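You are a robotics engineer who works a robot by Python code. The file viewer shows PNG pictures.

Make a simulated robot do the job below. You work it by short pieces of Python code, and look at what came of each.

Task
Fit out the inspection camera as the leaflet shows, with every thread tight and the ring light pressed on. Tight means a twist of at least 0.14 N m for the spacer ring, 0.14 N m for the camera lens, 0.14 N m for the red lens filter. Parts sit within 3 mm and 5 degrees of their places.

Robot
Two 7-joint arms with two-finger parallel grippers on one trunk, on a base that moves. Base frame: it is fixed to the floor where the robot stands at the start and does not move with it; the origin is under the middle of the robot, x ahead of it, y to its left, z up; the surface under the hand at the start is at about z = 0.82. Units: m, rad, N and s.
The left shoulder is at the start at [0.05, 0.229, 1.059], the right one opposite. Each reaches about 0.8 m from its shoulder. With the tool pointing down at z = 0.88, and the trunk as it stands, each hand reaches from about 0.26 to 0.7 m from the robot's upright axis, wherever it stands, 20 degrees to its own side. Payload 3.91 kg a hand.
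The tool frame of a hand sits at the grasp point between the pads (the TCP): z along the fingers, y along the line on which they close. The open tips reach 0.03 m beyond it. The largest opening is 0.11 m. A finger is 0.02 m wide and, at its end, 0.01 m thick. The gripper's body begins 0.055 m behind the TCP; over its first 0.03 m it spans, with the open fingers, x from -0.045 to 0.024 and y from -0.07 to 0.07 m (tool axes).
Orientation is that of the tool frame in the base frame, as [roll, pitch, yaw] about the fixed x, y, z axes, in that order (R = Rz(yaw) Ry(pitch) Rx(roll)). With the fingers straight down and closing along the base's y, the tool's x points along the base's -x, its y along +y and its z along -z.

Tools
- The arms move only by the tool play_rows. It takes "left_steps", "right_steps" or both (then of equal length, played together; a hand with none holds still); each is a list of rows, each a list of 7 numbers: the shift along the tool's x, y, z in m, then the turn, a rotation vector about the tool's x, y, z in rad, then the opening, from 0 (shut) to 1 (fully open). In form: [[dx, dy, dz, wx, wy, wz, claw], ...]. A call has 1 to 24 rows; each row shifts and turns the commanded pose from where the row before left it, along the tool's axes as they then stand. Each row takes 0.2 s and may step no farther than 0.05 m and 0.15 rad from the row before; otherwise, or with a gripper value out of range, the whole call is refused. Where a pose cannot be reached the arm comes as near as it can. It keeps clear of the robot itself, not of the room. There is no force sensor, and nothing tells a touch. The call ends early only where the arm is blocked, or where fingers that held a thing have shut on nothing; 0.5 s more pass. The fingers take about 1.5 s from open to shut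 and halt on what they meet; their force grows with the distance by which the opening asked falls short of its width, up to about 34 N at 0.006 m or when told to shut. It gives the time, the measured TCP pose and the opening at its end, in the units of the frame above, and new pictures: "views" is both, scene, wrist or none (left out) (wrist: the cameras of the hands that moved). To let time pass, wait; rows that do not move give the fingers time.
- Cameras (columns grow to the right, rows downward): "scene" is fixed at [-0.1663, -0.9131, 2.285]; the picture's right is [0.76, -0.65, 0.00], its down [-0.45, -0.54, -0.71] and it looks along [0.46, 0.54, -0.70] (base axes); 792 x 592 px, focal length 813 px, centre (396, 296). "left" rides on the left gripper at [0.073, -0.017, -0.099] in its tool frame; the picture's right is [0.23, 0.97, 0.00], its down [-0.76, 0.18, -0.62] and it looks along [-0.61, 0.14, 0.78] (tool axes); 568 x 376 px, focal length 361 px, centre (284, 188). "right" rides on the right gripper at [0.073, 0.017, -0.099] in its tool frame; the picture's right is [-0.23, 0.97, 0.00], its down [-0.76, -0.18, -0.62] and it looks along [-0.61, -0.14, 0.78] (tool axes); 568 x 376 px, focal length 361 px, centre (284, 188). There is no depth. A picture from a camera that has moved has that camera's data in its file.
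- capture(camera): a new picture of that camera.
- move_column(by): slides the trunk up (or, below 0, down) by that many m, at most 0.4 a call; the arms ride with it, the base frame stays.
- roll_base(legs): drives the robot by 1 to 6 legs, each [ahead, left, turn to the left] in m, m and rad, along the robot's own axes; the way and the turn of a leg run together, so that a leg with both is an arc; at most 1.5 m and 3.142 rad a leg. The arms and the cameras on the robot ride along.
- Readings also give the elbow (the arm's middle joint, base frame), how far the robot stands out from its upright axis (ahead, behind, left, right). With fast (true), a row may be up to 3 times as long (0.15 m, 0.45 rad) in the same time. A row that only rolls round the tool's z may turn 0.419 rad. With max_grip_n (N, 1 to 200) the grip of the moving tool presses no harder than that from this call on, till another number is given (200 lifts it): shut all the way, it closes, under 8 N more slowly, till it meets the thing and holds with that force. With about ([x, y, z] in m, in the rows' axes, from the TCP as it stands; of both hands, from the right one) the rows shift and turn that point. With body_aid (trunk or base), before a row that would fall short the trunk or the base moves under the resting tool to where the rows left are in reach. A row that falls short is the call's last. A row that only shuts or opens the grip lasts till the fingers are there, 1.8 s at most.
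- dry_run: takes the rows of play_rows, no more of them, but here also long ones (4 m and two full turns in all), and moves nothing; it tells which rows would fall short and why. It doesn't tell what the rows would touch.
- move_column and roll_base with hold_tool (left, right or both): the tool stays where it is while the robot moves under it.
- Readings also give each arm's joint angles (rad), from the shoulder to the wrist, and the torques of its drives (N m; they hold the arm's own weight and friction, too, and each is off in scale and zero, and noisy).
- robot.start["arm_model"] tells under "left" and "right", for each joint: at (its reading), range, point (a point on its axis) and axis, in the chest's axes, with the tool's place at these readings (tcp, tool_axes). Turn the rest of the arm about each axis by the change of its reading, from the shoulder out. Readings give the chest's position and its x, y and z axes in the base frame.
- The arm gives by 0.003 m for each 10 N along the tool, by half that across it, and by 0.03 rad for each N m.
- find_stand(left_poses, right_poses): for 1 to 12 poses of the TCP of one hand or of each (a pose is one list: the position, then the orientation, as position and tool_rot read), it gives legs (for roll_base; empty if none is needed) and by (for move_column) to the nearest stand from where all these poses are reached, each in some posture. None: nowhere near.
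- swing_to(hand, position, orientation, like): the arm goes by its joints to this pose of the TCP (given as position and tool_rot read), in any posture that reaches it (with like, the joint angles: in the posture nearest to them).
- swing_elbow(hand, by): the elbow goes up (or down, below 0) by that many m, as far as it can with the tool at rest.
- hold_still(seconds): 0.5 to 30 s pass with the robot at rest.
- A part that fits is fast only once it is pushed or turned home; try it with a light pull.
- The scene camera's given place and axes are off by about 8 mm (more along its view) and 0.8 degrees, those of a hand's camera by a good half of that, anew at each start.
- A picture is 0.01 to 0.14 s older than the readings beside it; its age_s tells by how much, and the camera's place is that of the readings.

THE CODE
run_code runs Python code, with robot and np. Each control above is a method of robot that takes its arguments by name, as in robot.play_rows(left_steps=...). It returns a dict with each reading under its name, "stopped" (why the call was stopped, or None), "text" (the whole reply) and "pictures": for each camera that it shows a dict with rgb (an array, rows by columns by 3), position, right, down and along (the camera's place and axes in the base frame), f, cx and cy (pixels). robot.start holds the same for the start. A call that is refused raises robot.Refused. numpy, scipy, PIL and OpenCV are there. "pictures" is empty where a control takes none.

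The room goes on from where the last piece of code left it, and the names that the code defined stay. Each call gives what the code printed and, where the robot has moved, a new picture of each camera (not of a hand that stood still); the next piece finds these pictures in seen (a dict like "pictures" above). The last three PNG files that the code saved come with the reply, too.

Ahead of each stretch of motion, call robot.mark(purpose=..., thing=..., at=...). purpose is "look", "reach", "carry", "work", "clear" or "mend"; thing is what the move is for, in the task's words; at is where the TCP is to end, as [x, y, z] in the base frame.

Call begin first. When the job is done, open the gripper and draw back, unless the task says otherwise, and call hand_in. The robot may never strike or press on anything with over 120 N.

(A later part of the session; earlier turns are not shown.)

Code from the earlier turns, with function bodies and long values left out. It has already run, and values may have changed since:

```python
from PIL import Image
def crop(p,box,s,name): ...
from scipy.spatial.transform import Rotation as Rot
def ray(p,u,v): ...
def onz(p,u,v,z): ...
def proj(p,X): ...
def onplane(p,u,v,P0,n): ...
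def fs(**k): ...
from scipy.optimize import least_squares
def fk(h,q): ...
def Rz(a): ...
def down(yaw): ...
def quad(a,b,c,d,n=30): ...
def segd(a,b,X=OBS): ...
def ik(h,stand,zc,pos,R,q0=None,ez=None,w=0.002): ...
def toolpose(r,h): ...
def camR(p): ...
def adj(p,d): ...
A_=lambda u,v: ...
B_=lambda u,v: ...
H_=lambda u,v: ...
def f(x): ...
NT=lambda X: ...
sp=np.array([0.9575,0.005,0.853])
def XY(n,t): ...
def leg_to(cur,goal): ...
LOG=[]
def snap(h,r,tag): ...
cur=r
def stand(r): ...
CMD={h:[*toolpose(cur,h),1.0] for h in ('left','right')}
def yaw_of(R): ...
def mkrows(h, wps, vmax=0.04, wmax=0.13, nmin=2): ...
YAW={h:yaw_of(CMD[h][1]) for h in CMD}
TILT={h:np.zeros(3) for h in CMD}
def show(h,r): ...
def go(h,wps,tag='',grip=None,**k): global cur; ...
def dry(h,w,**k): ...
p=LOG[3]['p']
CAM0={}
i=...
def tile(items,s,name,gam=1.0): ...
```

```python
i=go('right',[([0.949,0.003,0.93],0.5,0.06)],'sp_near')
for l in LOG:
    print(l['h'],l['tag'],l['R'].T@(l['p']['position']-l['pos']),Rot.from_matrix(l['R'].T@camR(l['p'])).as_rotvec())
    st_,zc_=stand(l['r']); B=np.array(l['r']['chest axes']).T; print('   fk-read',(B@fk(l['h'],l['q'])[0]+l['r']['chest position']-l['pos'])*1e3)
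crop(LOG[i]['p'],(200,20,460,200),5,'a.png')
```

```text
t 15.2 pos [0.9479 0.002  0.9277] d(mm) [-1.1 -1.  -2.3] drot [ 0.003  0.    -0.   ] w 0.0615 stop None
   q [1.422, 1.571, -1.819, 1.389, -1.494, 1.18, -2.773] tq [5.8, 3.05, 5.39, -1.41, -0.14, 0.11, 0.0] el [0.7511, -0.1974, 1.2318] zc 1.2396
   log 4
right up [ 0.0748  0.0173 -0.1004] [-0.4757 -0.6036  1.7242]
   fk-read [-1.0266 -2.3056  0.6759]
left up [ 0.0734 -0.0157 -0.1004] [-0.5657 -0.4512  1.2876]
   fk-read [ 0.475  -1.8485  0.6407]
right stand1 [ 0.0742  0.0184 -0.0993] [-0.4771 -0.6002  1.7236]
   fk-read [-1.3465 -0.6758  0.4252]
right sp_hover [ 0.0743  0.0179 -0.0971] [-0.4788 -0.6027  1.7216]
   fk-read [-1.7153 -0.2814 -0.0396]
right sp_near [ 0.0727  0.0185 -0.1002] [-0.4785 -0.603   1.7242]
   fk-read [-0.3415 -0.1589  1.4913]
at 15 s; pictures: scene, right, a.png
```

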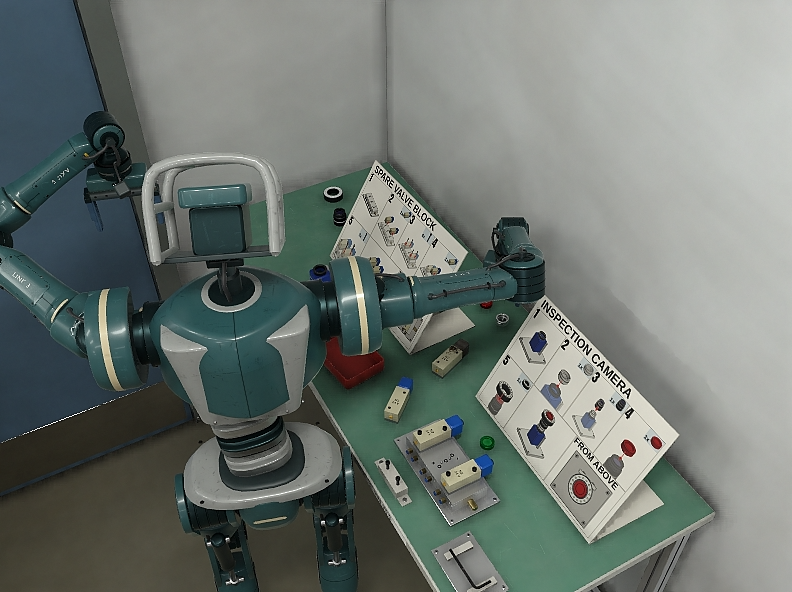

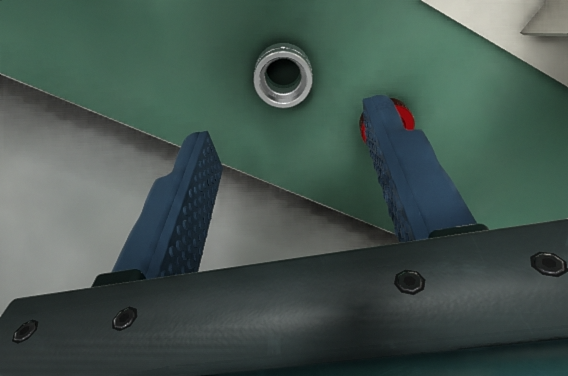

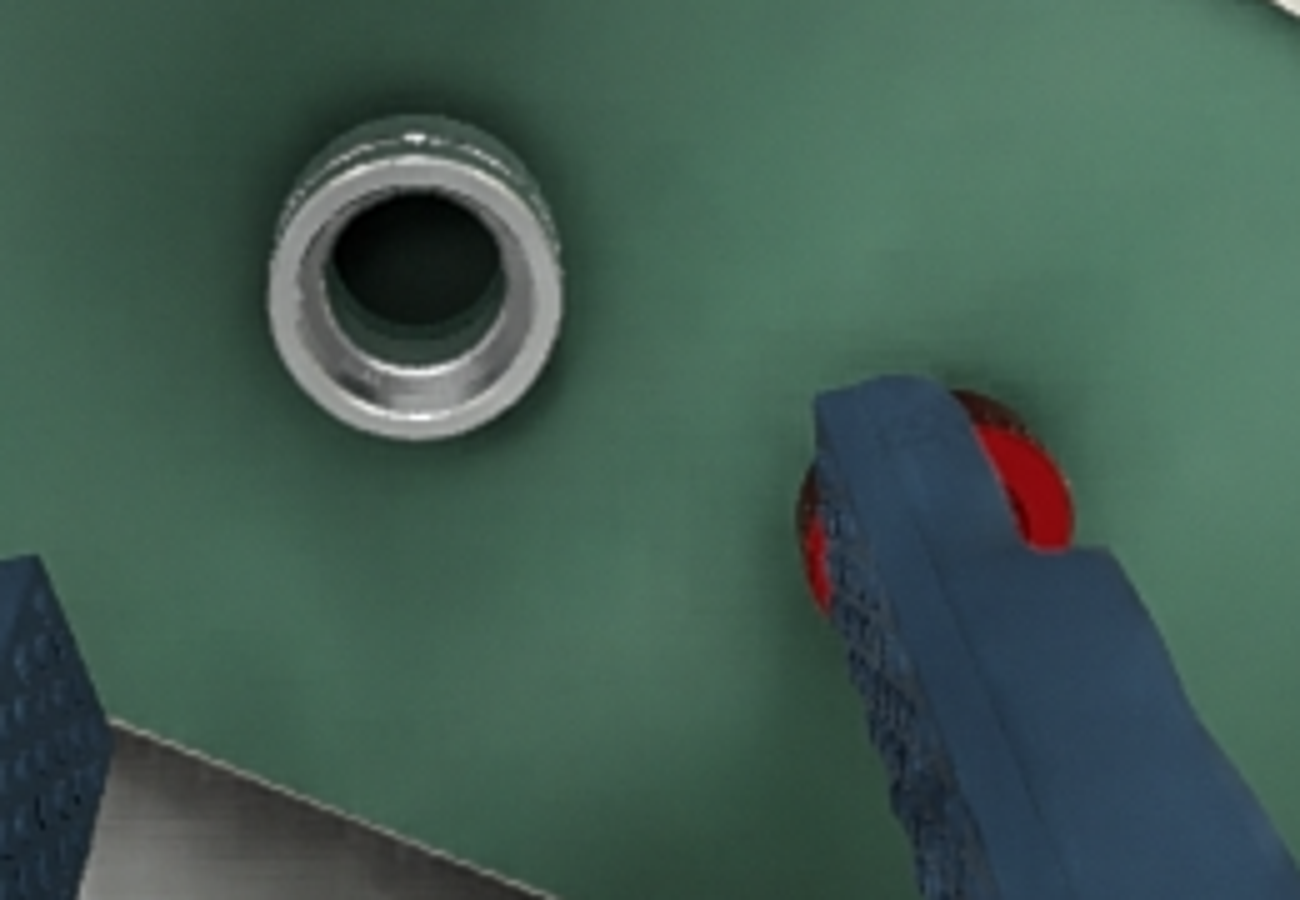

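```python
from scipy.ndimage import map_coordinates, gaussian_filter1d
from PIL import ImageDraw
def mkcam(pos,C): return dict(position=np.array(pos,float),right=C[:,0],down=C[:,1],along=C[:,2],f=360.9,cx=284.,cy=188.)
for h,sg in (('right',1),('left',-1)):
    pass
rv=np.mean([Rot.from_matrix(l['R'].T@camR(l['p'])).as_rotvec() for l in LOG if l['h']=='right'],0)
Cr=Rot.from_rotvec(rv).as_matrix(); M=np.diag([1,-1,1.]); Cl=M@Cr@np.diag([-1,1,1.])
CAM0={'right':mkcam([.0733,.0172,-.099],Cr),'left':mkcam([.0733,-.0172,-.099],Cl)}; print(Cr.T)
def poses(l):
    h=l['h']; Rc=Rot.from_matrix(camR(l['p'])).as_matrix()@camR(CAM0[h]).T; pc=l['p']['position']-Rc@CAM0[h]['position']
    B=np.array(l['r']['chest axes']).T; pf,Rf,_,_=fk(h,l['q'])
    return pc,Rc,B@pf+l['r']['chest position'],B@Rf
for l in LOG[3:]:
    pc,Rc,pf,Rf=poses(l); print(l['tag'],(pc-l['cmd'][0])*1e3,(pf-l['cmd'][0])*1e3,(l['pos']-l['cmd'][0])*1e3,Rot.from_matrix(Rc@l['cmd'][1].T).as_rotvec(),Rot.from_matrix(Rf@l['cmd'][1].T).as_rotvec())
print(seen['right']['position'],LOG[4]['p']['position'])
def avgimg(h,n=6): return np.mean([robot.capture(camera=h)['pictures'][h]['rgb'].astype(float) for _ in range(n)],0)
a=avgimg('right'); print('noise',np.std(a-LOG[4]['p']['rgb'])); LOG[4]['p']['rgb']=a.round().astype(np.uint8)
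def samp(img,uv): return np.stack([map_coordinates(img[...,c].astype(float),[uv[...,1]-.5,uv[...,0]-.5],order=1,mode='nearest') for c in range(3)],-1)
def edgepts(img,uv,nrm,rng=2.5,sign=0,thr=4):
    s=np.arange(-rng-1,rng+1.01,.2); pr=samp(img,uv[:,None]+s[None,:,None]*nrm[:,None])
    g=gaussian_filter1d(pr,3,axis=1,order=1)*5
    g=np.linalg.norm(g,axis=2) if sign==0 else sign*g.sum(2)/1.7
    g[:,:5]=0;g[:,-5:]=0; k=g.argmax(1); ok=(g.max(1)>thr)&(k>5)&(k<len(s)-6)&(uv[:,1]>3)&(uv[:,0]>3)
    k=np.clip(k,1,len(s)-2); ii=np.arange(len(k)); a,b,c=g[ii,k-1],g[ii,k],g[ii,k+1]; dk=.5*(a-c)/np.minimum(a-2*b+c,-1e-9)
    return (uv+(s[k]+.2*np.clip(dk,-1,1))[:,None]*nrm)[ok]
def circ(c,r,a): return np.array(c)+r*np.stack([np.cos(a),np.sin(a),0*a],1)
def circpts(img,cam,c,r,ang=(0,360),n=90,**k):
    a=np.radians(np.linspace(*ang,n)); uv=proj(cam,circ(c,r,a)); t=proj(cam,circ(c,r,a+1e-3))-uv; nr=np.c_[t[:,1],-t[:,0]]; nr/=np.linalg.norm(nr,axis=1)[:,None]
    nr*=np.sign(((proj(cam,circ(c,r*1.01,a))-uv)*nr).sum(1))[:,None]
    return edgepts(img,uv,nr,**k)
def back(cam,uv,z):
    uv=np.atleast_2d(uv); d=cam['along']+np.outer((uv[:,0]-cam['cx'])/cam['f'],cam['right'])+np.outer((uv[:,1]-cam['cy'])/cam['f'],cam['down'])
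    return cam['position']+d*((z-cam['position'][2])/d[:,2])[:,None]
def fitcirc(img,cam,c,r,it=3,rng=3,**k):
    c=np.array(c,float)
    for j in range(it):
        uv=circpts(img,cam,c,r,rng=rng if j==0 else 1.6,**k); X=back(cam,uv,c[2])
        s=least_squares(lambda x:(np.linalg.norm(X[:,:2]-x[:2],axis=1)-x[2])*1e3,[c[0],c[1],r],loss='cauchy',f_scale=.15,x_scale=1e-3); c[:2]=s.x[:2]; r=s.x[2]
    return c,r,uv[abs(s.fun)<.5],np.median(abs(s.fun))
def overlay(img,box,s,name,pts=(),curves=(),gam=1.):
    a=(255*(np.asarray(img)/255.)**gam).astype(np.uint8); im=Image.fromarray(a).crop(box); im=im.resize((im.width*s,im.height*s),Image.BICUBIC); d=ImageDraw.Draw(im)
    cols=['yellow','cyan','magenta','orange','lime','white']
    for j,c in enumerate(curves): d.line([tuple(x) for x in (np.array(c)-box[:2])*s],fill=cols[j%6],width=1)
    for j,q in enumerate(pts):
        for x in (np.atleast_2d(q)-box[:2])*s: d.ellipse([x[0]-1.5,x[1]-1.5,x[0]+1.5,x[1]+1.5],fill=cols[j%6])
    im.save(name)
FT={'right':[(.1101,1,-1,(152.7,142.0)),(.1101,-1,-1,(171.8,177.8)),(.1101,1,1,(427.5,85.6)),(.1101,-1,1,(427.2,130)),(.0645,1,-1,(204.3,131.5)),(.0645,-1,-1,(219.7,168.8)),(.0645,1,1,(366.4,98.6)),(.0615,1,-1,(207.5,130.9)),(.0615,-1,-1,(222.8,168)),(.0615,1,1,(362.7,99.3))]}
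def ff(x):
    c=adj(CAM0['right'],x[:6]); r=[x[:3]/.003,x[3:6]/.005,[(x[6]-.01)/.001,x[7]/.0005]]
    for w,sx,sy,uv in FT['right']: r.append((proj(c,[sx*x[6],sy*(w/2+x[7]),.03])-uv)/.4)
    return np.concatenate(r)
s=least_squares(ff,np.r_[np.zeros(6),.01,0],x_scale=1e-3); print(s.x,s.cost); CAM={'right':adj(CAM0['right'],s.x[:6])}; print(CAM['right']['position'])
def wcam(c,p,R): return mkcam(p+R@c['position'],R@camR(c))
for i in (3,4):
    l=LOG[i]; pc,Rc,_,_=poses(l); cam=wcam(CAM['right'],pc,Rc)
    for z in (.83,.836,.842):
        c0=back(cam,{3:(286.3,11),4:(283.3,79.3)}[i],z)[0]
        c,rr,uv,e=fitcirc(l['p']['rgb'],cam,c0,.0165,sign=-1); print(i,c,rr,e,len(uv))
    l['sp_uv']=uv
overlay(LOG[4]['p']['rgb'],(90,20,490,290),3,'a.png',[uv],[proj(CAM['right'],[[sx*s.x[6],sy*(.0615/2+s.x[7]),z] for z in (.03,-.04)]) for sx in (1,-1) for sy in (1,-1)],.7)
```

```text
[[-0.2271  0.9739  0.0004]
 [-0.7621 -0.1774 -0.6227]
 [-0.6064 -0.1417  0.7825]]
sp_hover [-1.0139 -0.6177 -1.2007] [-1.6153 -1.2814  0.5604] [ 0.1 -1.   0.6] [ 0.0004  0.0001 -0.0007] [-0.0009  0.0012  0.    ]
sp_near [-1.073   0.4136 -1.0061] [-1.4415 -1.1589 -0.8087] [-1.1 -1.  -2.3] [ 0.0036 -0.0003 -0.0012] [ 0.0014  0.0003 -0.0006]
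[ 0.8753 -0.0169  1.0279] [ 0.8753 -0.0169  1.0279]
noise 0.8742914491691292
[-0.0014 -0.0001 -0.0009 -0.0008 -0.0009 -0.0067  0.0096  0.0007] 3.6900324678920557
[ 0.0742  0.016  -0.0996]
3 [0.9512 0.0017 0.83  ] 0.016262554765875587 0.05955775995815718 56
3 [0.9499 0.0014 0.836 ] 0.016020867741655398 0.05885186472351367 56
3 [0.9487 0.0011 0.842 ] 0.01577918778346597 0.058147547477261155 56
4 [0.9529 0.0025 0.83  ] 0.01665148123691761 0.047885663091589564 88
4 [0.9505 0.0019 0.836 ] 0.016148044777010637 0.04661732494191592 88
4 [0.9482 0.0013 0.842 ] 0.015644610583083123 0.045346405988879596 89
at 15 s; pictures: a.png
```

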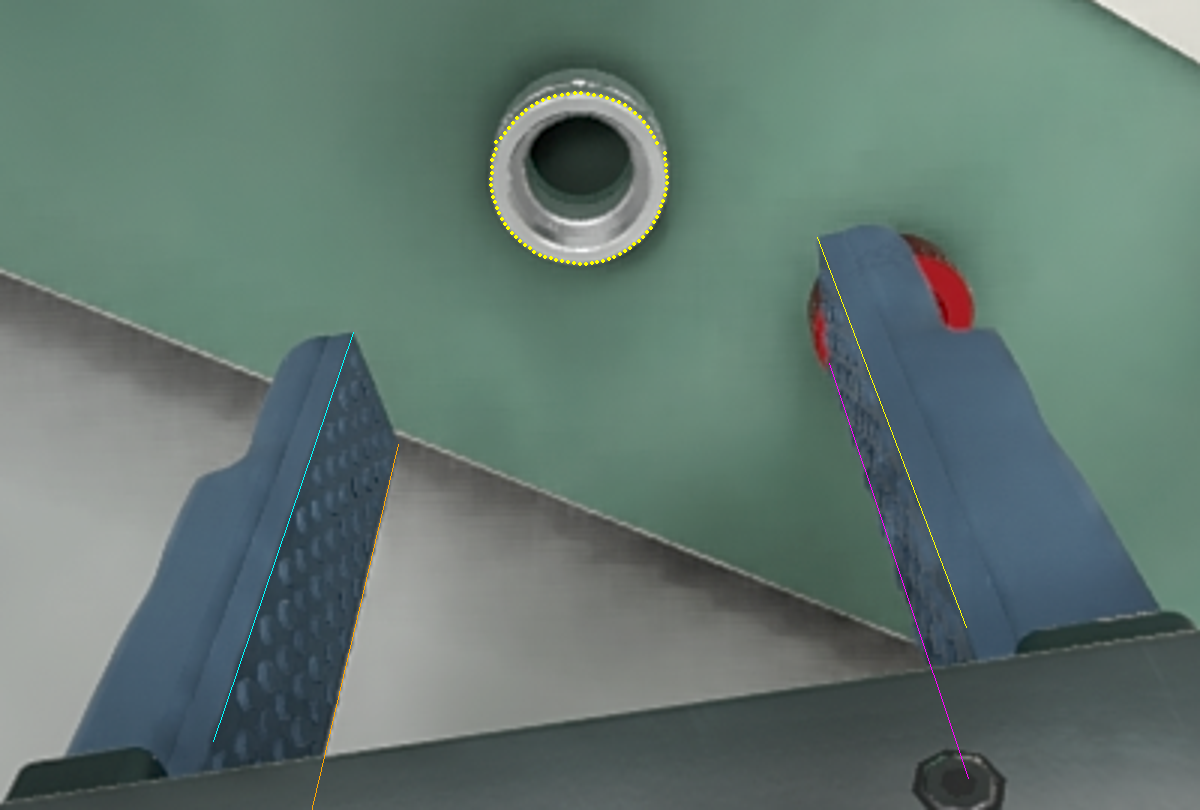

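```python
l=LOG[4]; pc,Rc,_,_=poses(l); cam=wcam(CAM['right'],pc,Rc); img=l['p']['rgb']
c,rr,uv,e=fitcirc(img,cam,back(cam,(283.3,79.3),.838)[0],.016,sign=-1); print(c,rr)
A=np.radians(np.arange(0,361,4))
def zfor(cam,c,r,uv,lo=-.06,hi=.03,near=True):
    zs=np.arange(c[2]+lo,c[2]+hi,.0001); X=np.array([back(cam,uv,z)[0] for z in zs]); d=np.linalg.norm(X[:,:2]-c[:2],axis=1)-r
    return (zs[np.where(np.diff(np.sign(d)))[0]]-c[2]).round(4)
print('collar bottom',zfor(cam,c,.016,(283,43)),'groove',zfor(cam,c,.016,(283,47.5)))
for r_ in (.0095,.01,.0105): print(r_,'bore bottom',zfor(cam,c,r_,(283,85)),'step',zfor(cam,c,r_,(283,93.5)))
overlay(img,(240,30,330,120),12,'a.png',[],[proj(cam,circ(c+[0,0,dz],r_,A)) for dz,r_ in ((0,.016),(-.0135,.016),(0,.0127),(-.02,.01),(-.009,.01))],.6)
```

```text
[0.9497 0.0017 0.838 ] 0.015980233497630548
collar bottom [-0.0135] groove [-0.0058]
0.0095 bore bottom [-0.0171  0.0283] step [-0.005]
0.01 bore bottom [-0.0183  0.0295] step [-0.0061]
0.0105 bore bottom [-0.0195] step [-0.0072]
at 15 s; pictures: a.png
```

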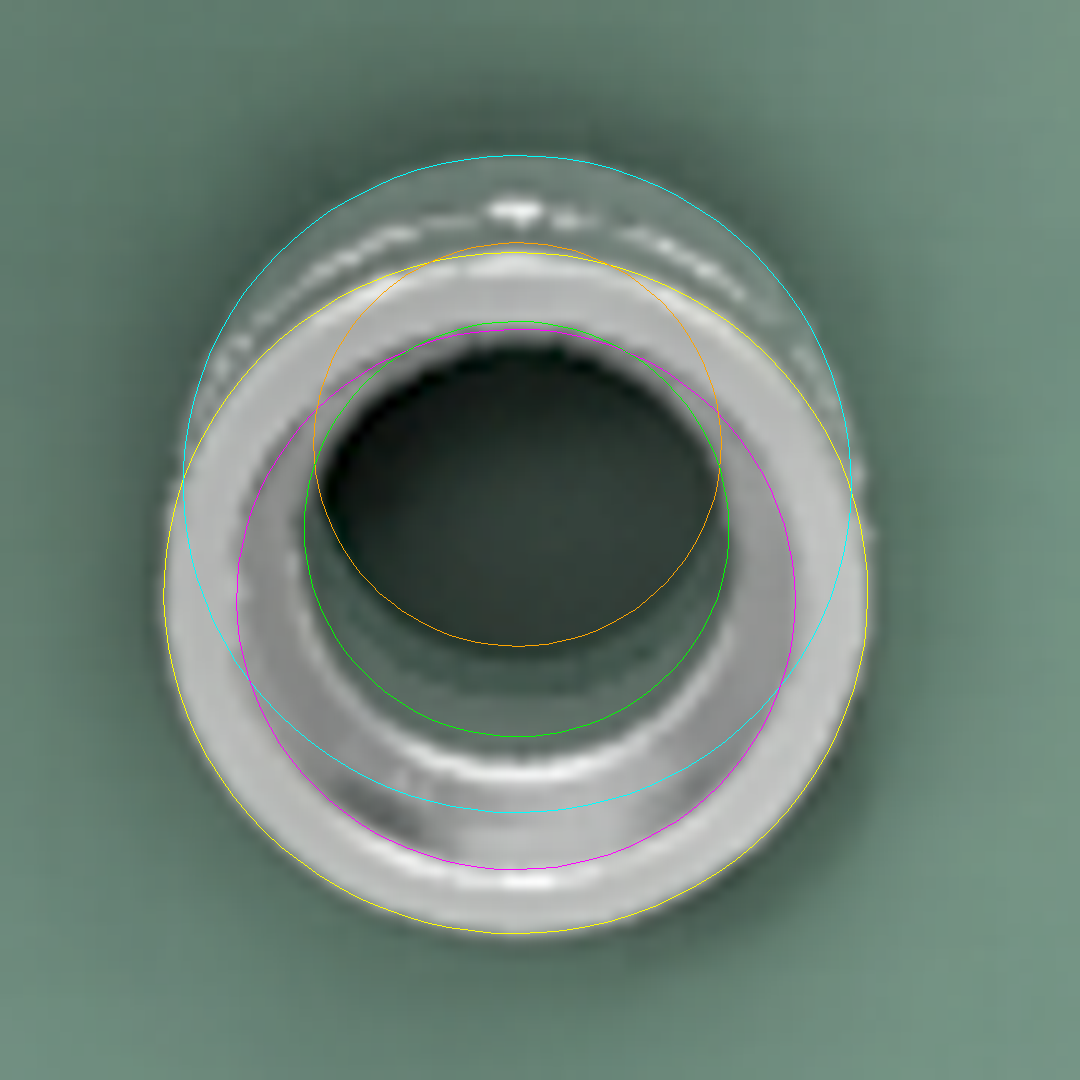

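```python
def shot(i):
    l=LOG[i]; l['p']['rgb']=avgimg(l['h'],4).round().astype(np.uint8); return l
tgt=CMD['right'][0]+(np.r_[c[:2],.858]-pc)
l=shot(go('right',[(tgt,0.5,0.048)],'sp_at',vmax=.03))
def tcam(h):  # camera in a z-up frame on the TCP: x = -tool x, y = tool y
    return wcam(CAM[h],np.zeros(3),down(0))
img=l['p']['rgb']; cam=tcam('right')
for z in (-.018,-.02,-.022):
    c1,r1,uv,e=fitcirc(img,cam,[0,0,z],.016,sign=-1,rng=5); print(c1,r1,e,len(uv))
overlay(img,(200,70,390,210),6,'a.png',[uv],[proj(cam,circ(c1+[0,0,dz],r_,A)) for dz,r_ in ((-.0135,.016),)],.6)
print(poses(l)[0])
```

```text
t 16.6 pos [ 0.9493 -0.0008  0.8588] d(mm) [-1.5 -2.1 -0.2] drot [ 0.002  0.001 -0.   ] w 0.0475 stop None
   q [1.265, 1.454, -1.895, 1.255, -1.388, 0.965, -2.827] tq [6.37, 4.97, 4.36, -1.89, -0.02, 0.23, -0.05] el [0.7649, -0.1695, 1.2168] zc 1.2395
   log 5
[-0.0017 -0.0003 -0.018 ] 0.015570808306109511 0.06838815179247351 84
[-0.0005 -0.0006 -0.02  ] 0.015836047820954144 0.06883877385954404 84
[ 0.0008 -0.0008 -0.022 ] 0.016101293096479032 0.07034309816939671 83
[0.9493 0.0021 0.8575]
at 17 s; pictures: scene, right, a.png
```

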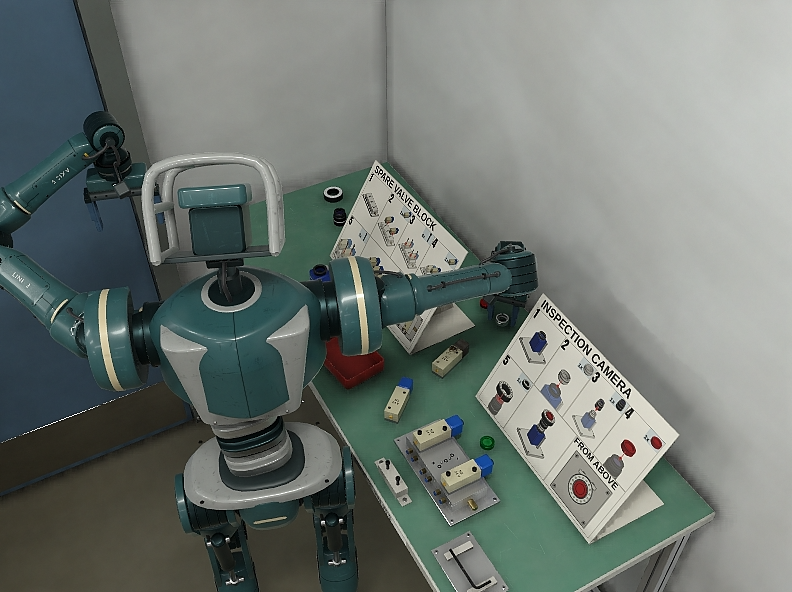

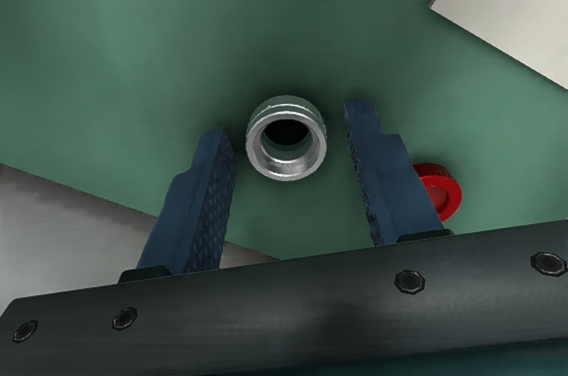

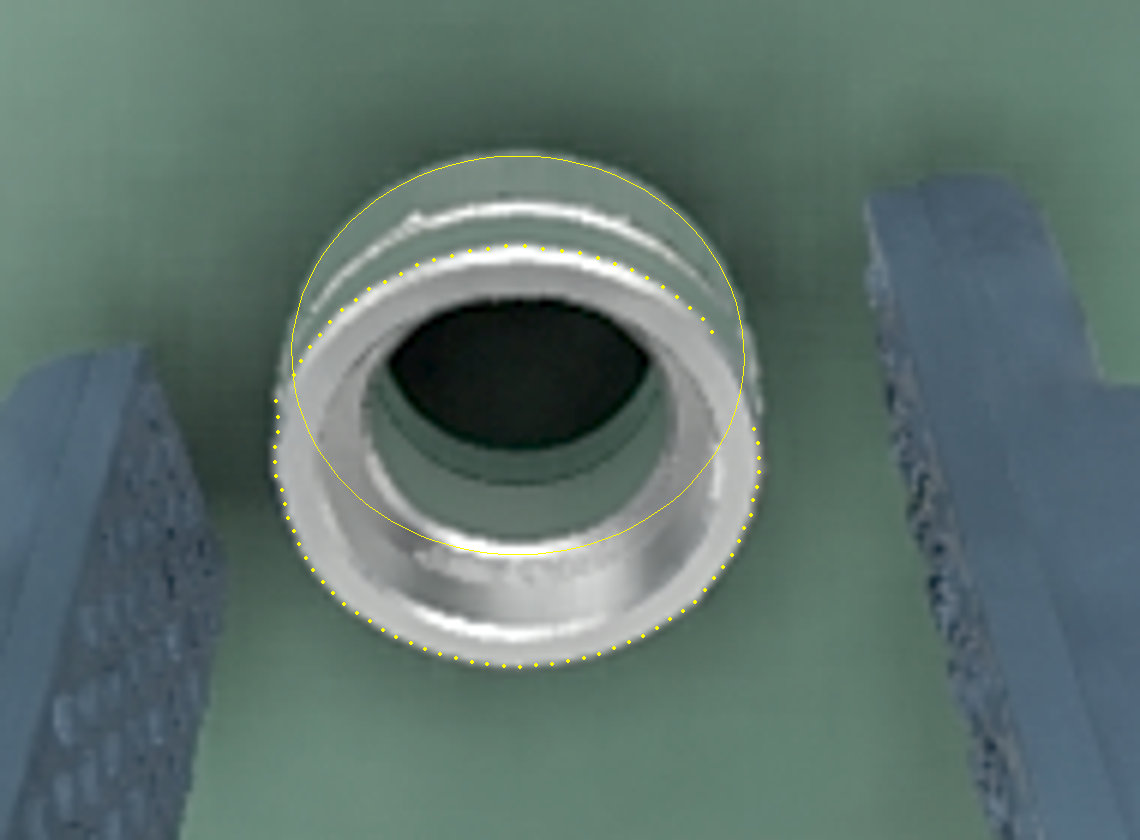

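```python
def grip(h,o,n=None,tag=''):
    global cur
    kw={h+'_steps':[[0,0,0,0,0,0,o/0.11]]}
    if n: kw['max_grip_n']=n
    cur=robot.play_rows(**kw); CMD[h][2]=o/0.11; show(h,cur); i=snap(h,cur,tag); LOG[i]['cmd']=(CMD[h][0].copy(),CMD[h][1].copy()); print('   log',i); return i
l=shot(grip('right',0,12,'sp_grip'))
img=l['p']['rgb']
for z in (-.02,-.022):
    c1,r1,uv,e=fitcirc(img,cam,[0,0,z],.016,sign=-1,rng=5); print(c1,r1,e,len(uv))
overlay(img,(200,70,390,210),6,'a.png',[uv],[],.6)
dry('right',[([0.948,0.002,1.06],None,None),([0.92,0.04,1.15],None,None),([0.78,0.24,1.15],1.0,None),([0.69,0.38,1.05],1.4,None)])
```

```text
t 18.2 pos [ 0.9495 -0.0008  0.8588] d(mm) [-1.3 -2.1 -0.2] drot [ 0.002  0.001 -0.   ] w 0.0316 stop None
   q [1.265, 1.454, -1.895, 1.255, -1.386, 0.965, -2.827] tq [6.13, 4.31, 4.4, -1.96, -0.06, 0.18, -0.05] el [0.7649, -0.1695, 1.2168] zc 1.2395
   log 6
[-0.0006 -0.     -0.02  ] 0.01584079462346849 0.07891645779538152 83
[ 0.0007 -0.0003 -0.022 ] 0.016106924820635006 0.07922148277290583 83
20 every row is in reach
at 18 s; pictures: scene, right, a.png
```

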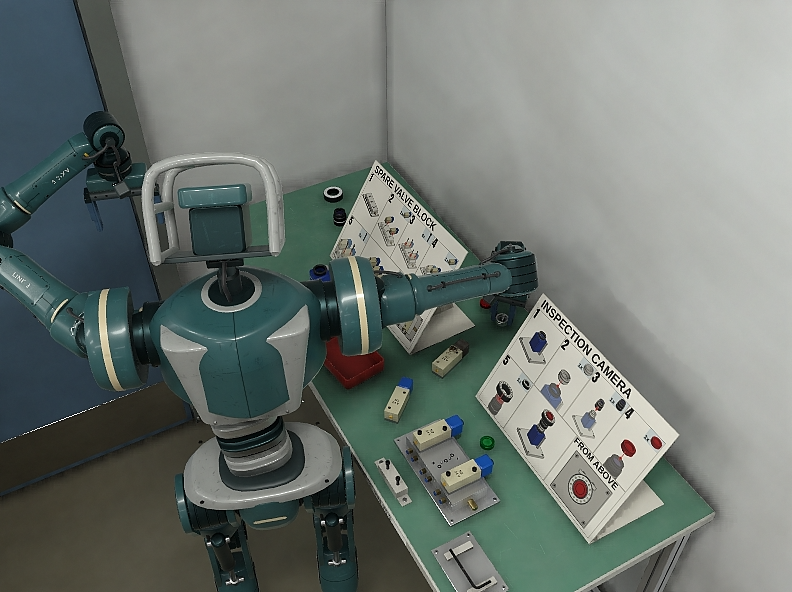

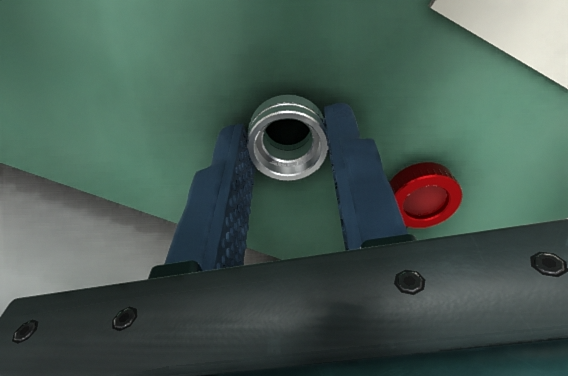

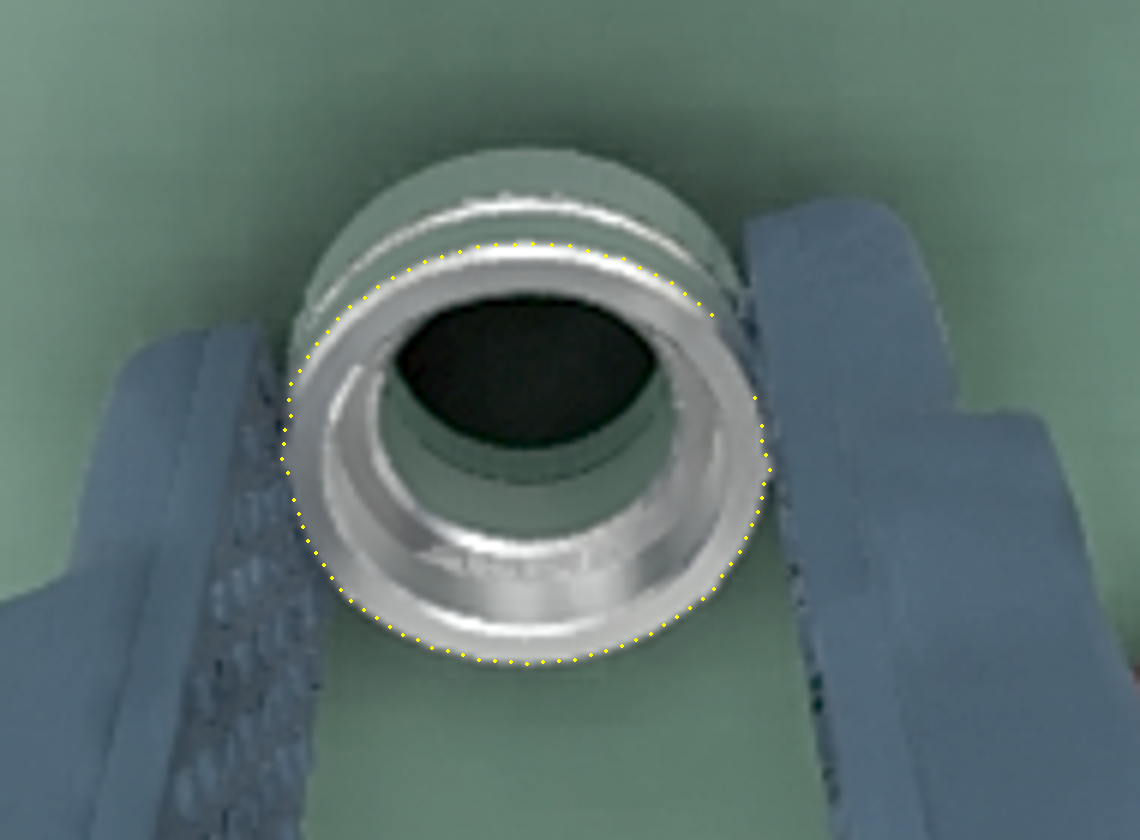

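```python
def lcam(l):
    pc,Rc,_,_=poses(l); return wcam(CAM[l['h']],pc,Rc)
cm0=back(lcam(LOG[2]),(316.3,106),.896)[0]; print(cm0)
robot.mark(purpose='carry',thing='spacer ring',at=[float(cm0[0]),float(cm0[1]),0.935])
l=shot(go('right',[([0.949,0.001,1.06],None,None),([0.925,0.035,1.15],None,None),([0.79,0.24,1.15],1.0,None),([cm0[0]+.005,cm0[1]-.006,1.06],1.47,None),([cm0[0],cm0[1],1.02],1.5,None)],'cm_hover'))
crop(l['p'],(160,0,420,200),5,'a.png')
```

```text
[0.6691 0.3813 0.896 ]
t 22.9 pos [0.6665 0.3811 1.0183] d(mm) [-2.6 -0.2 -1.7] drot [-0.004  0.002 -0.002] w 0.0316 stop None
   q [1.539, 0.606, -1.618, 1.431, -1.585, 1.506, -2.749] tq [14.79, 0.85, 5.94, -0.66, -0.12, 0.11, 0.02] el [0.7418, 0.0935, 1.2309] zc 1.2399
   log 7
at 23 s; pictures: scene, right, a.png
```

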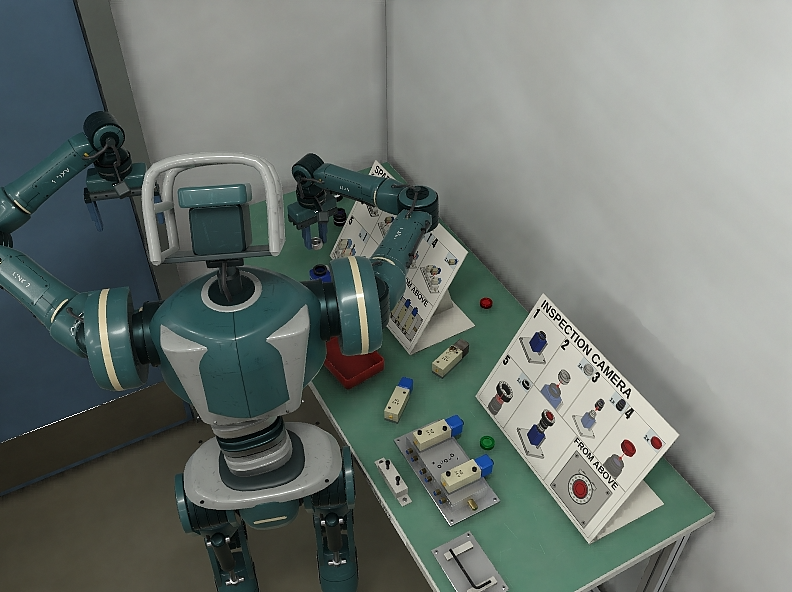

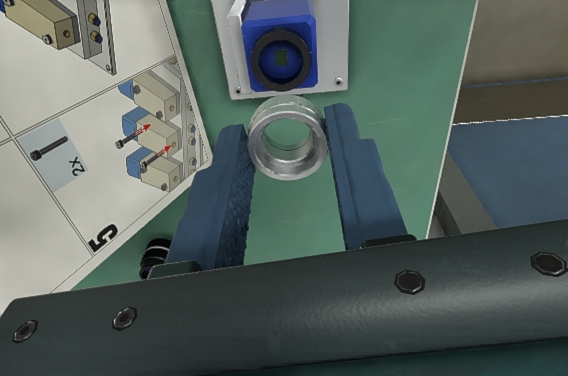

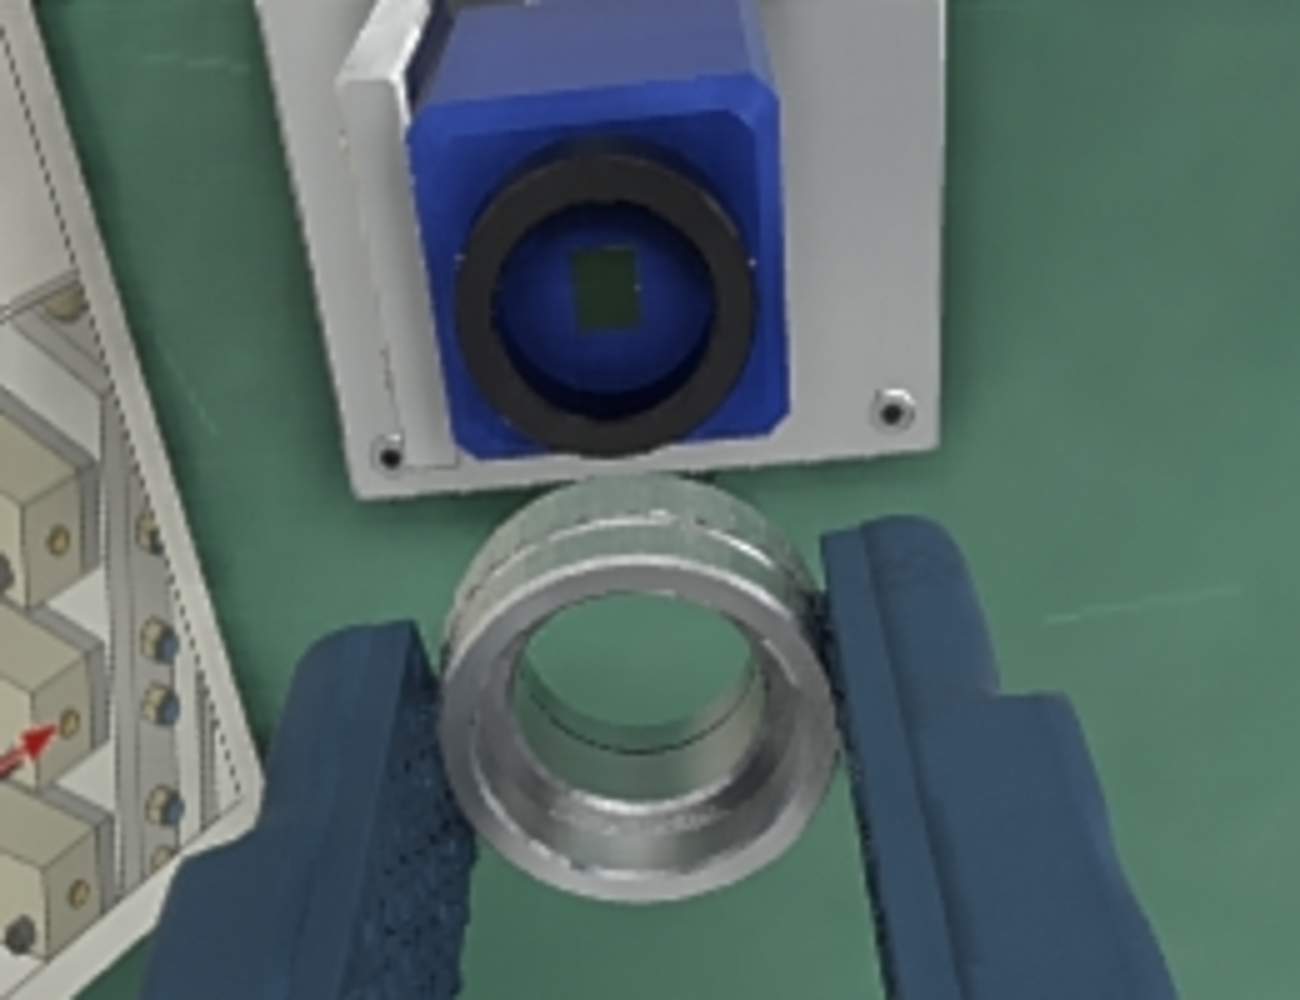

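```python
for i,uv0 in ((2,(316.3,106)),(7,(281,61.5))):
    l=LOG[i]; cam=lcam(l); img=l['p']['rgb']
    for z in (.89,.896,.902):
        c,rr,uv,e=fitcirc(img,cam,back(cam,uv0,z)[0],.018,rng=2); c2,r2,uv2,e2=fitcirc(img,cam,c,.0132,rng=2); print(i,c,round(rr,5),round(e,3),len(uv),'|',c2,round(r2,5),round(e2,3))
    l['mo'],l['mi']=uv,uv2
print(poses(LOG[7])[0],poses(LOG[7])[2],CMD['right'][0],Rot.from_matrix(poses(LOG[7])[1]@down(1.5).T).as_rotvec(),Rot.from_matrix(poses(LOG[7])[3]@down(1.5).T).as_rotvec())
overlay(img,(220,0,360,110),9,'a.png',[uv,uv2],[],.6)
```

```text
2 [0.6692 0.381  0.89  ] 0.01759 0.202 59 | [0.6696 0.381  0.89  ] 0.01378 0.428
2 [0.6677 0.3785 0.896 ] 0.01738 0.209 59 | [0.6669 0.3768 0.896 ] 0.01564 0.386
2 [0.6682 0.3784 0.902 ] 0.0198 0.423 48 | [0.6685 0.3801 0.902 ] 0.0131 0.302
7 [0.6703 0.3857 0.89  ] 0.01941 0.082 82 | [0.6703 0.3855 0.89  ] 0.01402 0.128
7 [0.6696 0.3837 0.896 ] 0.0189 0.08 82 | [0.6696 0.3836 0.896 ] 0.01365 0.126
7 [0.6689 0.3818 0.902 ] 0.01839 0.078 83 | [0.669  0.3816 0.902 ] 0.01329 0.122
[0.6656 0.3826 1.0196] [0.6659 0.3811 1.0198] [0.6691 0.3813 1.02  ] [-0.0035  0.0041 -0.0009] [-0.0039  0.0013 -0.0012]
at 23 s; pictures: a.png
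```

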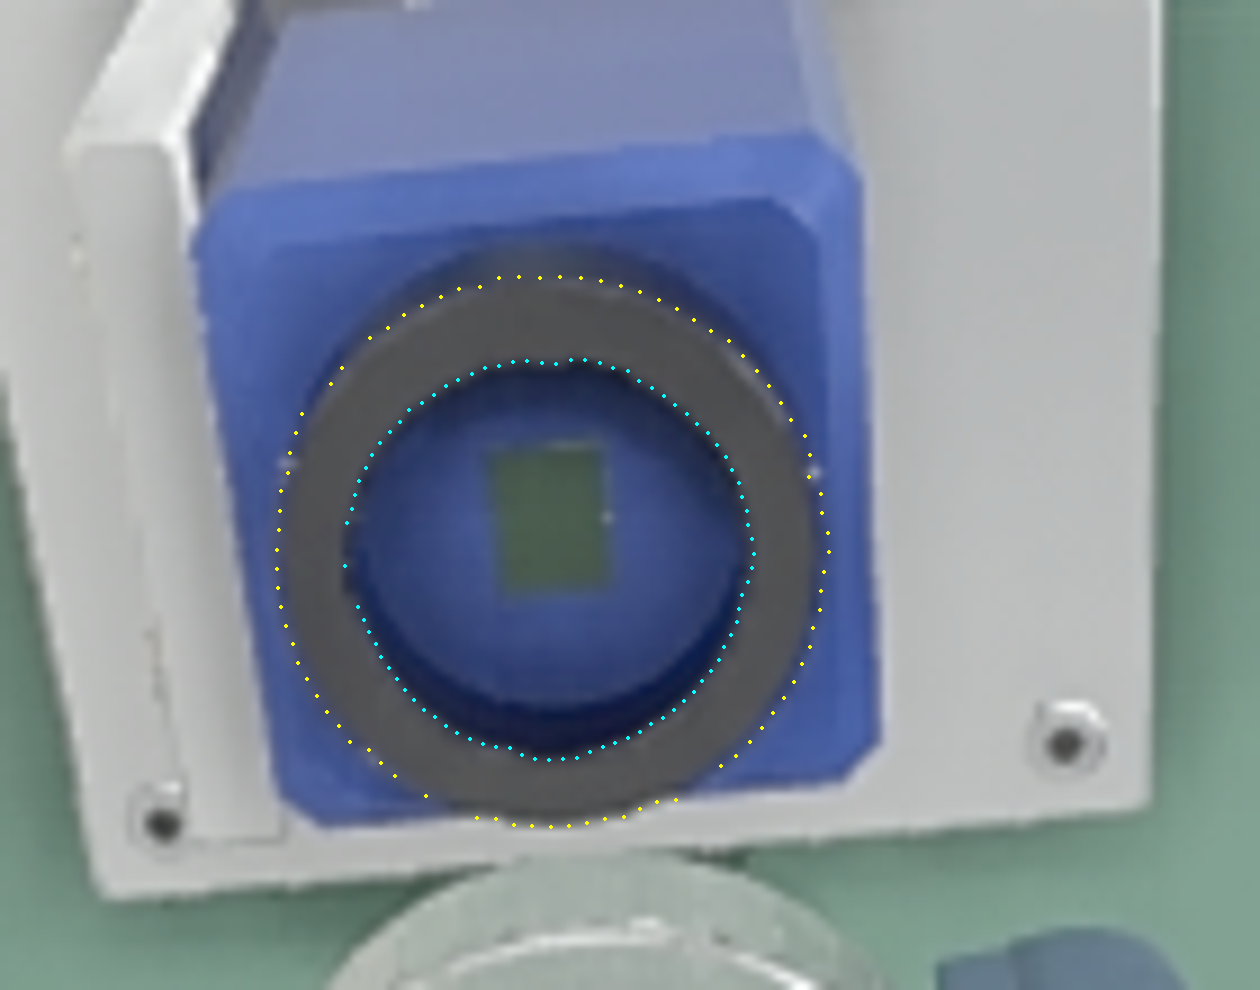

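```python
TILT['right']=np.array([0.0035,-0.0025,0])
l=shot(go('right',[([0.6718,0.3805,0.962],None,None)],'cm_near',vmax=.02))
cam=lcam(l); img=l['p']['rgb']; print(poses(l)[0],poses(l)[2])
overlay(img,(205,30,365,190),7,'a.png',[],[proj(cam,circ([0.6684,0.3803,0.9065],r_,A)) for r_ in (.018,.013)],.6)
```

```text
t 24.3 pos [0.6714 0.3793 0.9622] d(mm) [-0.4 -1.2  0.2] drot [ 0.    -0.001 -0.003] w 0.0316 stop None
   q [1.443, 0.597, -1.653, 1.396, -1.655, 1.4, -2.761] tq [14.02, 0.97, 5.75, -0.52, -0.13, 0.05, 0.01] el [0.7426, 0.0927, 1.2072] zc 1.2399
   log 8
[0.6691 0.381  0.9614] [0.6704 0.3804 0.962 ]
at 24 s; pictures: scene, right, a.png
```

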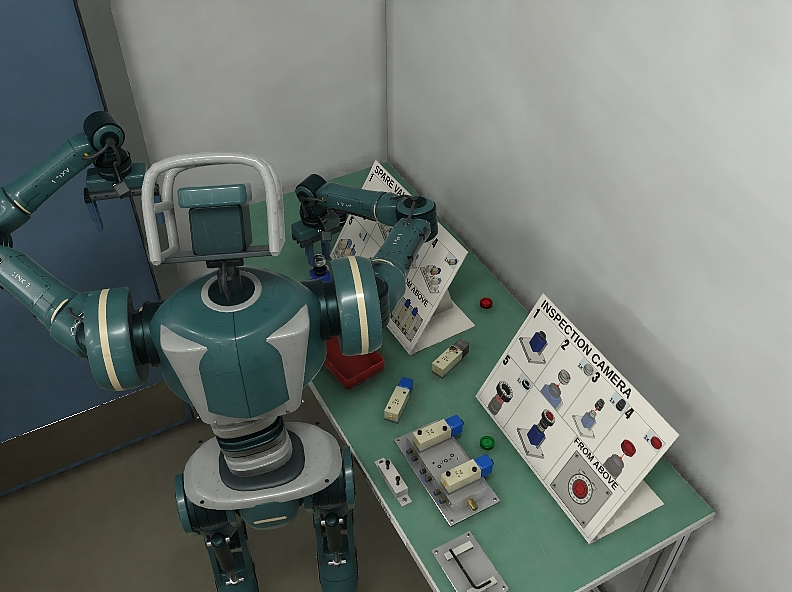

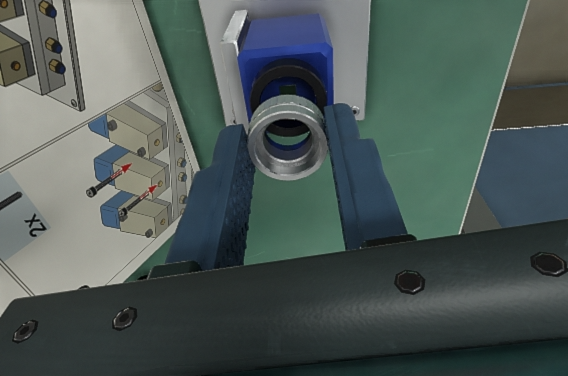

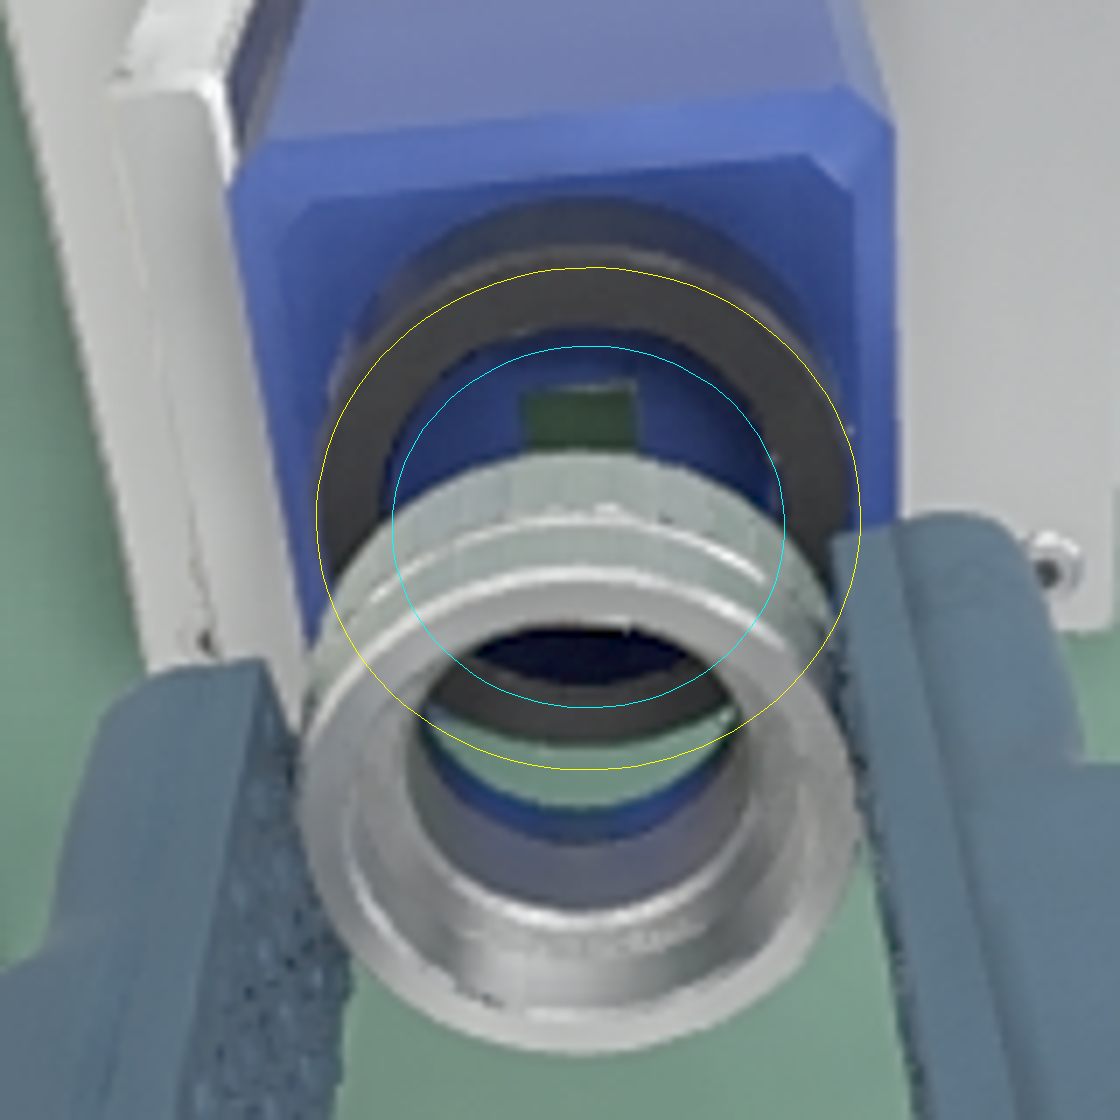

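```python
def fitarcs(img,cam,c,specs,it=3,rng=3,fix=None):
    # specs: list of (r, dz, [(a0,a1),...] deg from the direction to the camera, sign); common centre
    c=np.array(c,float); rs=np.array([s[0] for s in specs])
    for j in range(it):
        a0=np.degrees(np.arctan2(*(cam['position']-c)[[1,0]])); U=[];X=[]
        for (r_,dz,arcs,sg),r in zip(specs,rs):
            uv=np.vstack([circpts(img,cam,c+[0,0,dz],r,ang=(a0+a,a0+b),n=max(3,int((b-a)/3)),rng=rng if j==0 else 1.5,sign=sg,thr=2) for a,b in arcs]); U.append(uv); X.append(back(cam,uv,c[2]+dz))
        f=lambda x:np.concatenate([(np.linalg.norm(Xi[:,:2]-x[:2],axis=1)-(rs[k] if fix else x[2+k]))*1e3 for k,Xi in enumerate(X)])
        s=least_squares(f,c[:2] if fix else np.r_[c[:2],rs],loss='cauchy',f_scale=.15,x_scale=1e-3); c[:2]=s.x[:2]
        if not fix: rs=s.x[2:]
    return c,rs,U,np.median(abs(s.fun))
def vcam(l,useR=True): # camera about the TCP (origin), base axes
    pc,Rc,pf,Rf=poses(l); R=Rot.from_matrix(np.array([Rc,Rf,l['R']])).mean().as_matrix(); return wcam(CAM[l['h']],np.zeros(3),R)
def ppos(l): pc,Rc,pf,Rf=poses(l); return (pc+pf+l['pos'])/3
for zm in (.900,.903,.906):
    for i,uv0,arcs in ((7,(281,61.5),[(-180,180)]),(8,(288,101),[(-85,85),(158,202)])):
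        l=LOG[i]; cam=vcam(l); z=zm-l['cmd'][0][2]
        c,rs,U,e=fitarcs(l['p']['rgb'],cam,back(cam,uv0,z)[0],[(.0183,0,arcs,0),(.0132,0,[(a*.9,b*.9) if abs(a)<100 else (a,b) for a,b in arcs],0)],rng=2)
        print(zm,i,c*1e3,rs*1e3,round(e,3),c+ppos(l))
overlay(LOG[8]['p']['rgb'],(205,30,365,190),7,'a.png',U,[],.6)
for z in (-.02,-.021,-.022):
    c1,r1,uv,e=fitcirc(LOG[8]['p']['rgb'],cam,[0,0,z],.016,sign=-1,rng=3); print(c1*1e3,r1,e,len(uv))
```

```text
0.9 7 [   3.7983   -0.1639 -120.    ] [18.6006 13.4432] 0.116 [0.6698 0.3814 0.8992]
0.9 8 [  0.0172   0.9741 -62.    ] [18.6789 13.4194] 0.106 [0.6703 0.3812 0.8999]
0.903 7 [   3.4589   -1.151  -117.    ] [18.3469 13.2604] 0.115 [0.6695 0.3804 0.9022]
0.903 8 [ -0.3831  -0.4101 -59.    ] [18.3354 13.1679] 0.103 [0.6699 0.3798 0.9029]
0.906 7 [   3.1196   -2.1379 -114.    ] [18.0931 13.0777] 0.114 [0.6691 0.3795 0.9052]
0.906 8 [ -0.7844  -1.7953 -56.    ] [17.9915 12.9185] 0.099 [0.6695 0.3784 0.9059]
[ -0.0155  -0.4654 -20.    ] 0.015845900845108316 0.07451827415638074 75
[  0.1681   0.1444 -21.    ] 0.01597910803945593 0.07477138987012008 75
[  0.3516   0.7543 -22.    ] 0.01611232072766058 0.07516468417161082 75
at 24 s; pictures: a.png
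```

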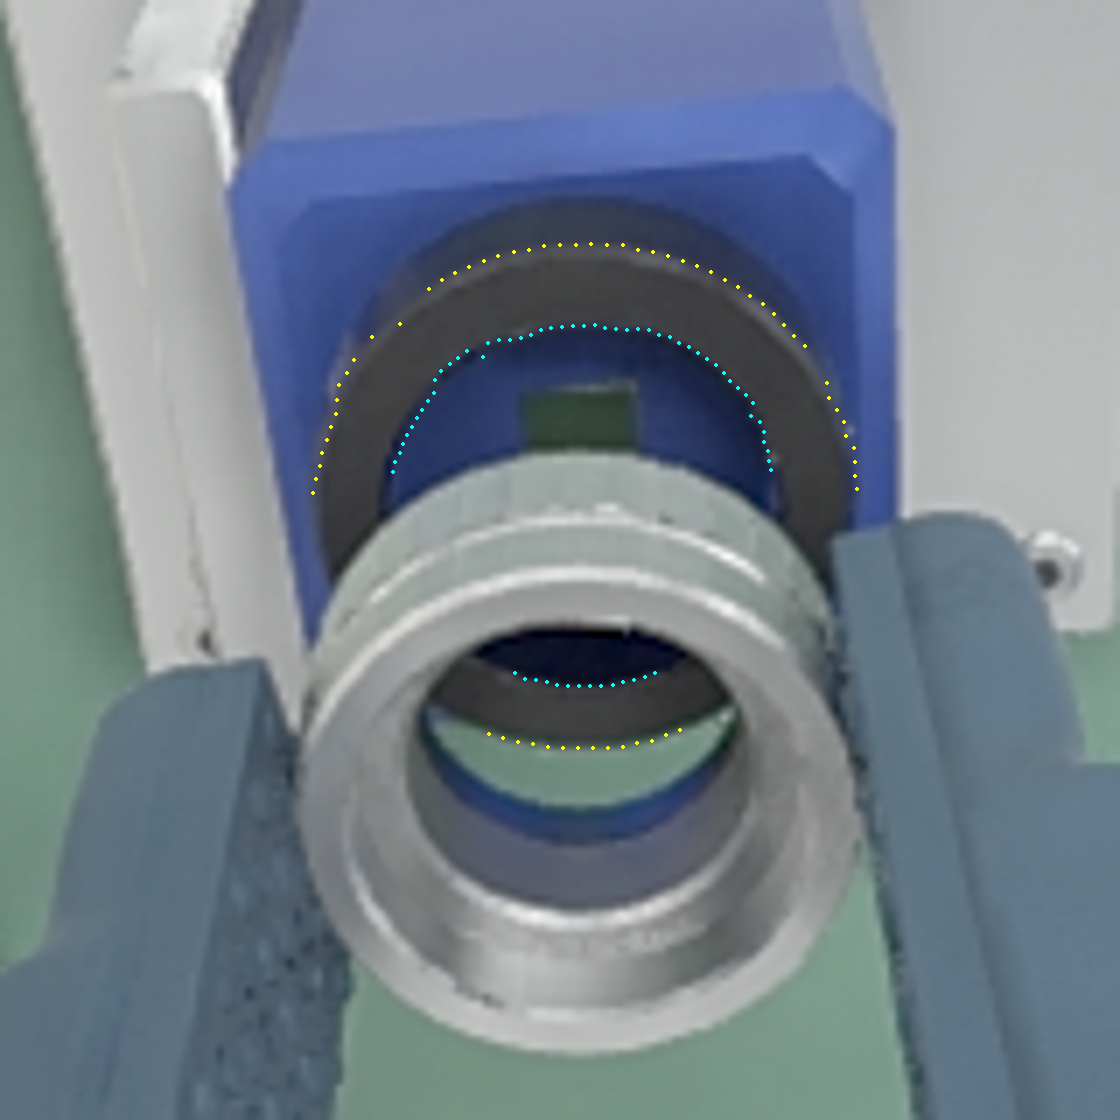

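```python
def rel(h,d,dyaw=0,o=None,tag='',**k): return shot(go(h,[(CMD[h][0]+np.array(d)*1e-3,YAW[h]+dyaw,o)],tag,**k))
l=rel('right',[-.2,.3,-19.5],tag='mouth',vmax=.008)
cam=vcam(l); img=l['p']['rgb']
for zm in (.899,.901,.903):
    z=zm-l['cmd'][0][2]
    c,rs,U,e=fitarcs(img,cam,[0,(.901-zm)*.5,z],[(.0185,0,[(-70,70)],0)],rng=2.5); print(zm,c*1e3,rs*1e3,e)
overlay(img,(205,30,365,190),7,'a.png',U,[],.6)
```

```text
t 25.4 pos [0.6701 0.3804 0.9455] d(mm) [-1.5 -0.4  3. ] drot [ 0.002 -0.002 -0.003] w 0.0318 stop None
   q [1.415, 0.586, -1.662, 1.377, -1.67, 1.37, -2.768] tq [12.15, 1.08, 4.56, -0.8, -0.23, -0.22, -0.1] el [0.7371, 0.0931, 1.1979] zc 1.2401
   log 9
0.899 [  0.4348  -0.2614 -43.5   ] [18.3422] 0.042071127074844866
0.901 [  0.1256  -1.2715 -41.5   ] [18.098] 0.0383133451281395
0.903 [ -0.1876  -2.2984 -39.5   ] [17.8387] 0.03805930427117771
at 25 s; pictures: scene, right, a.png
```

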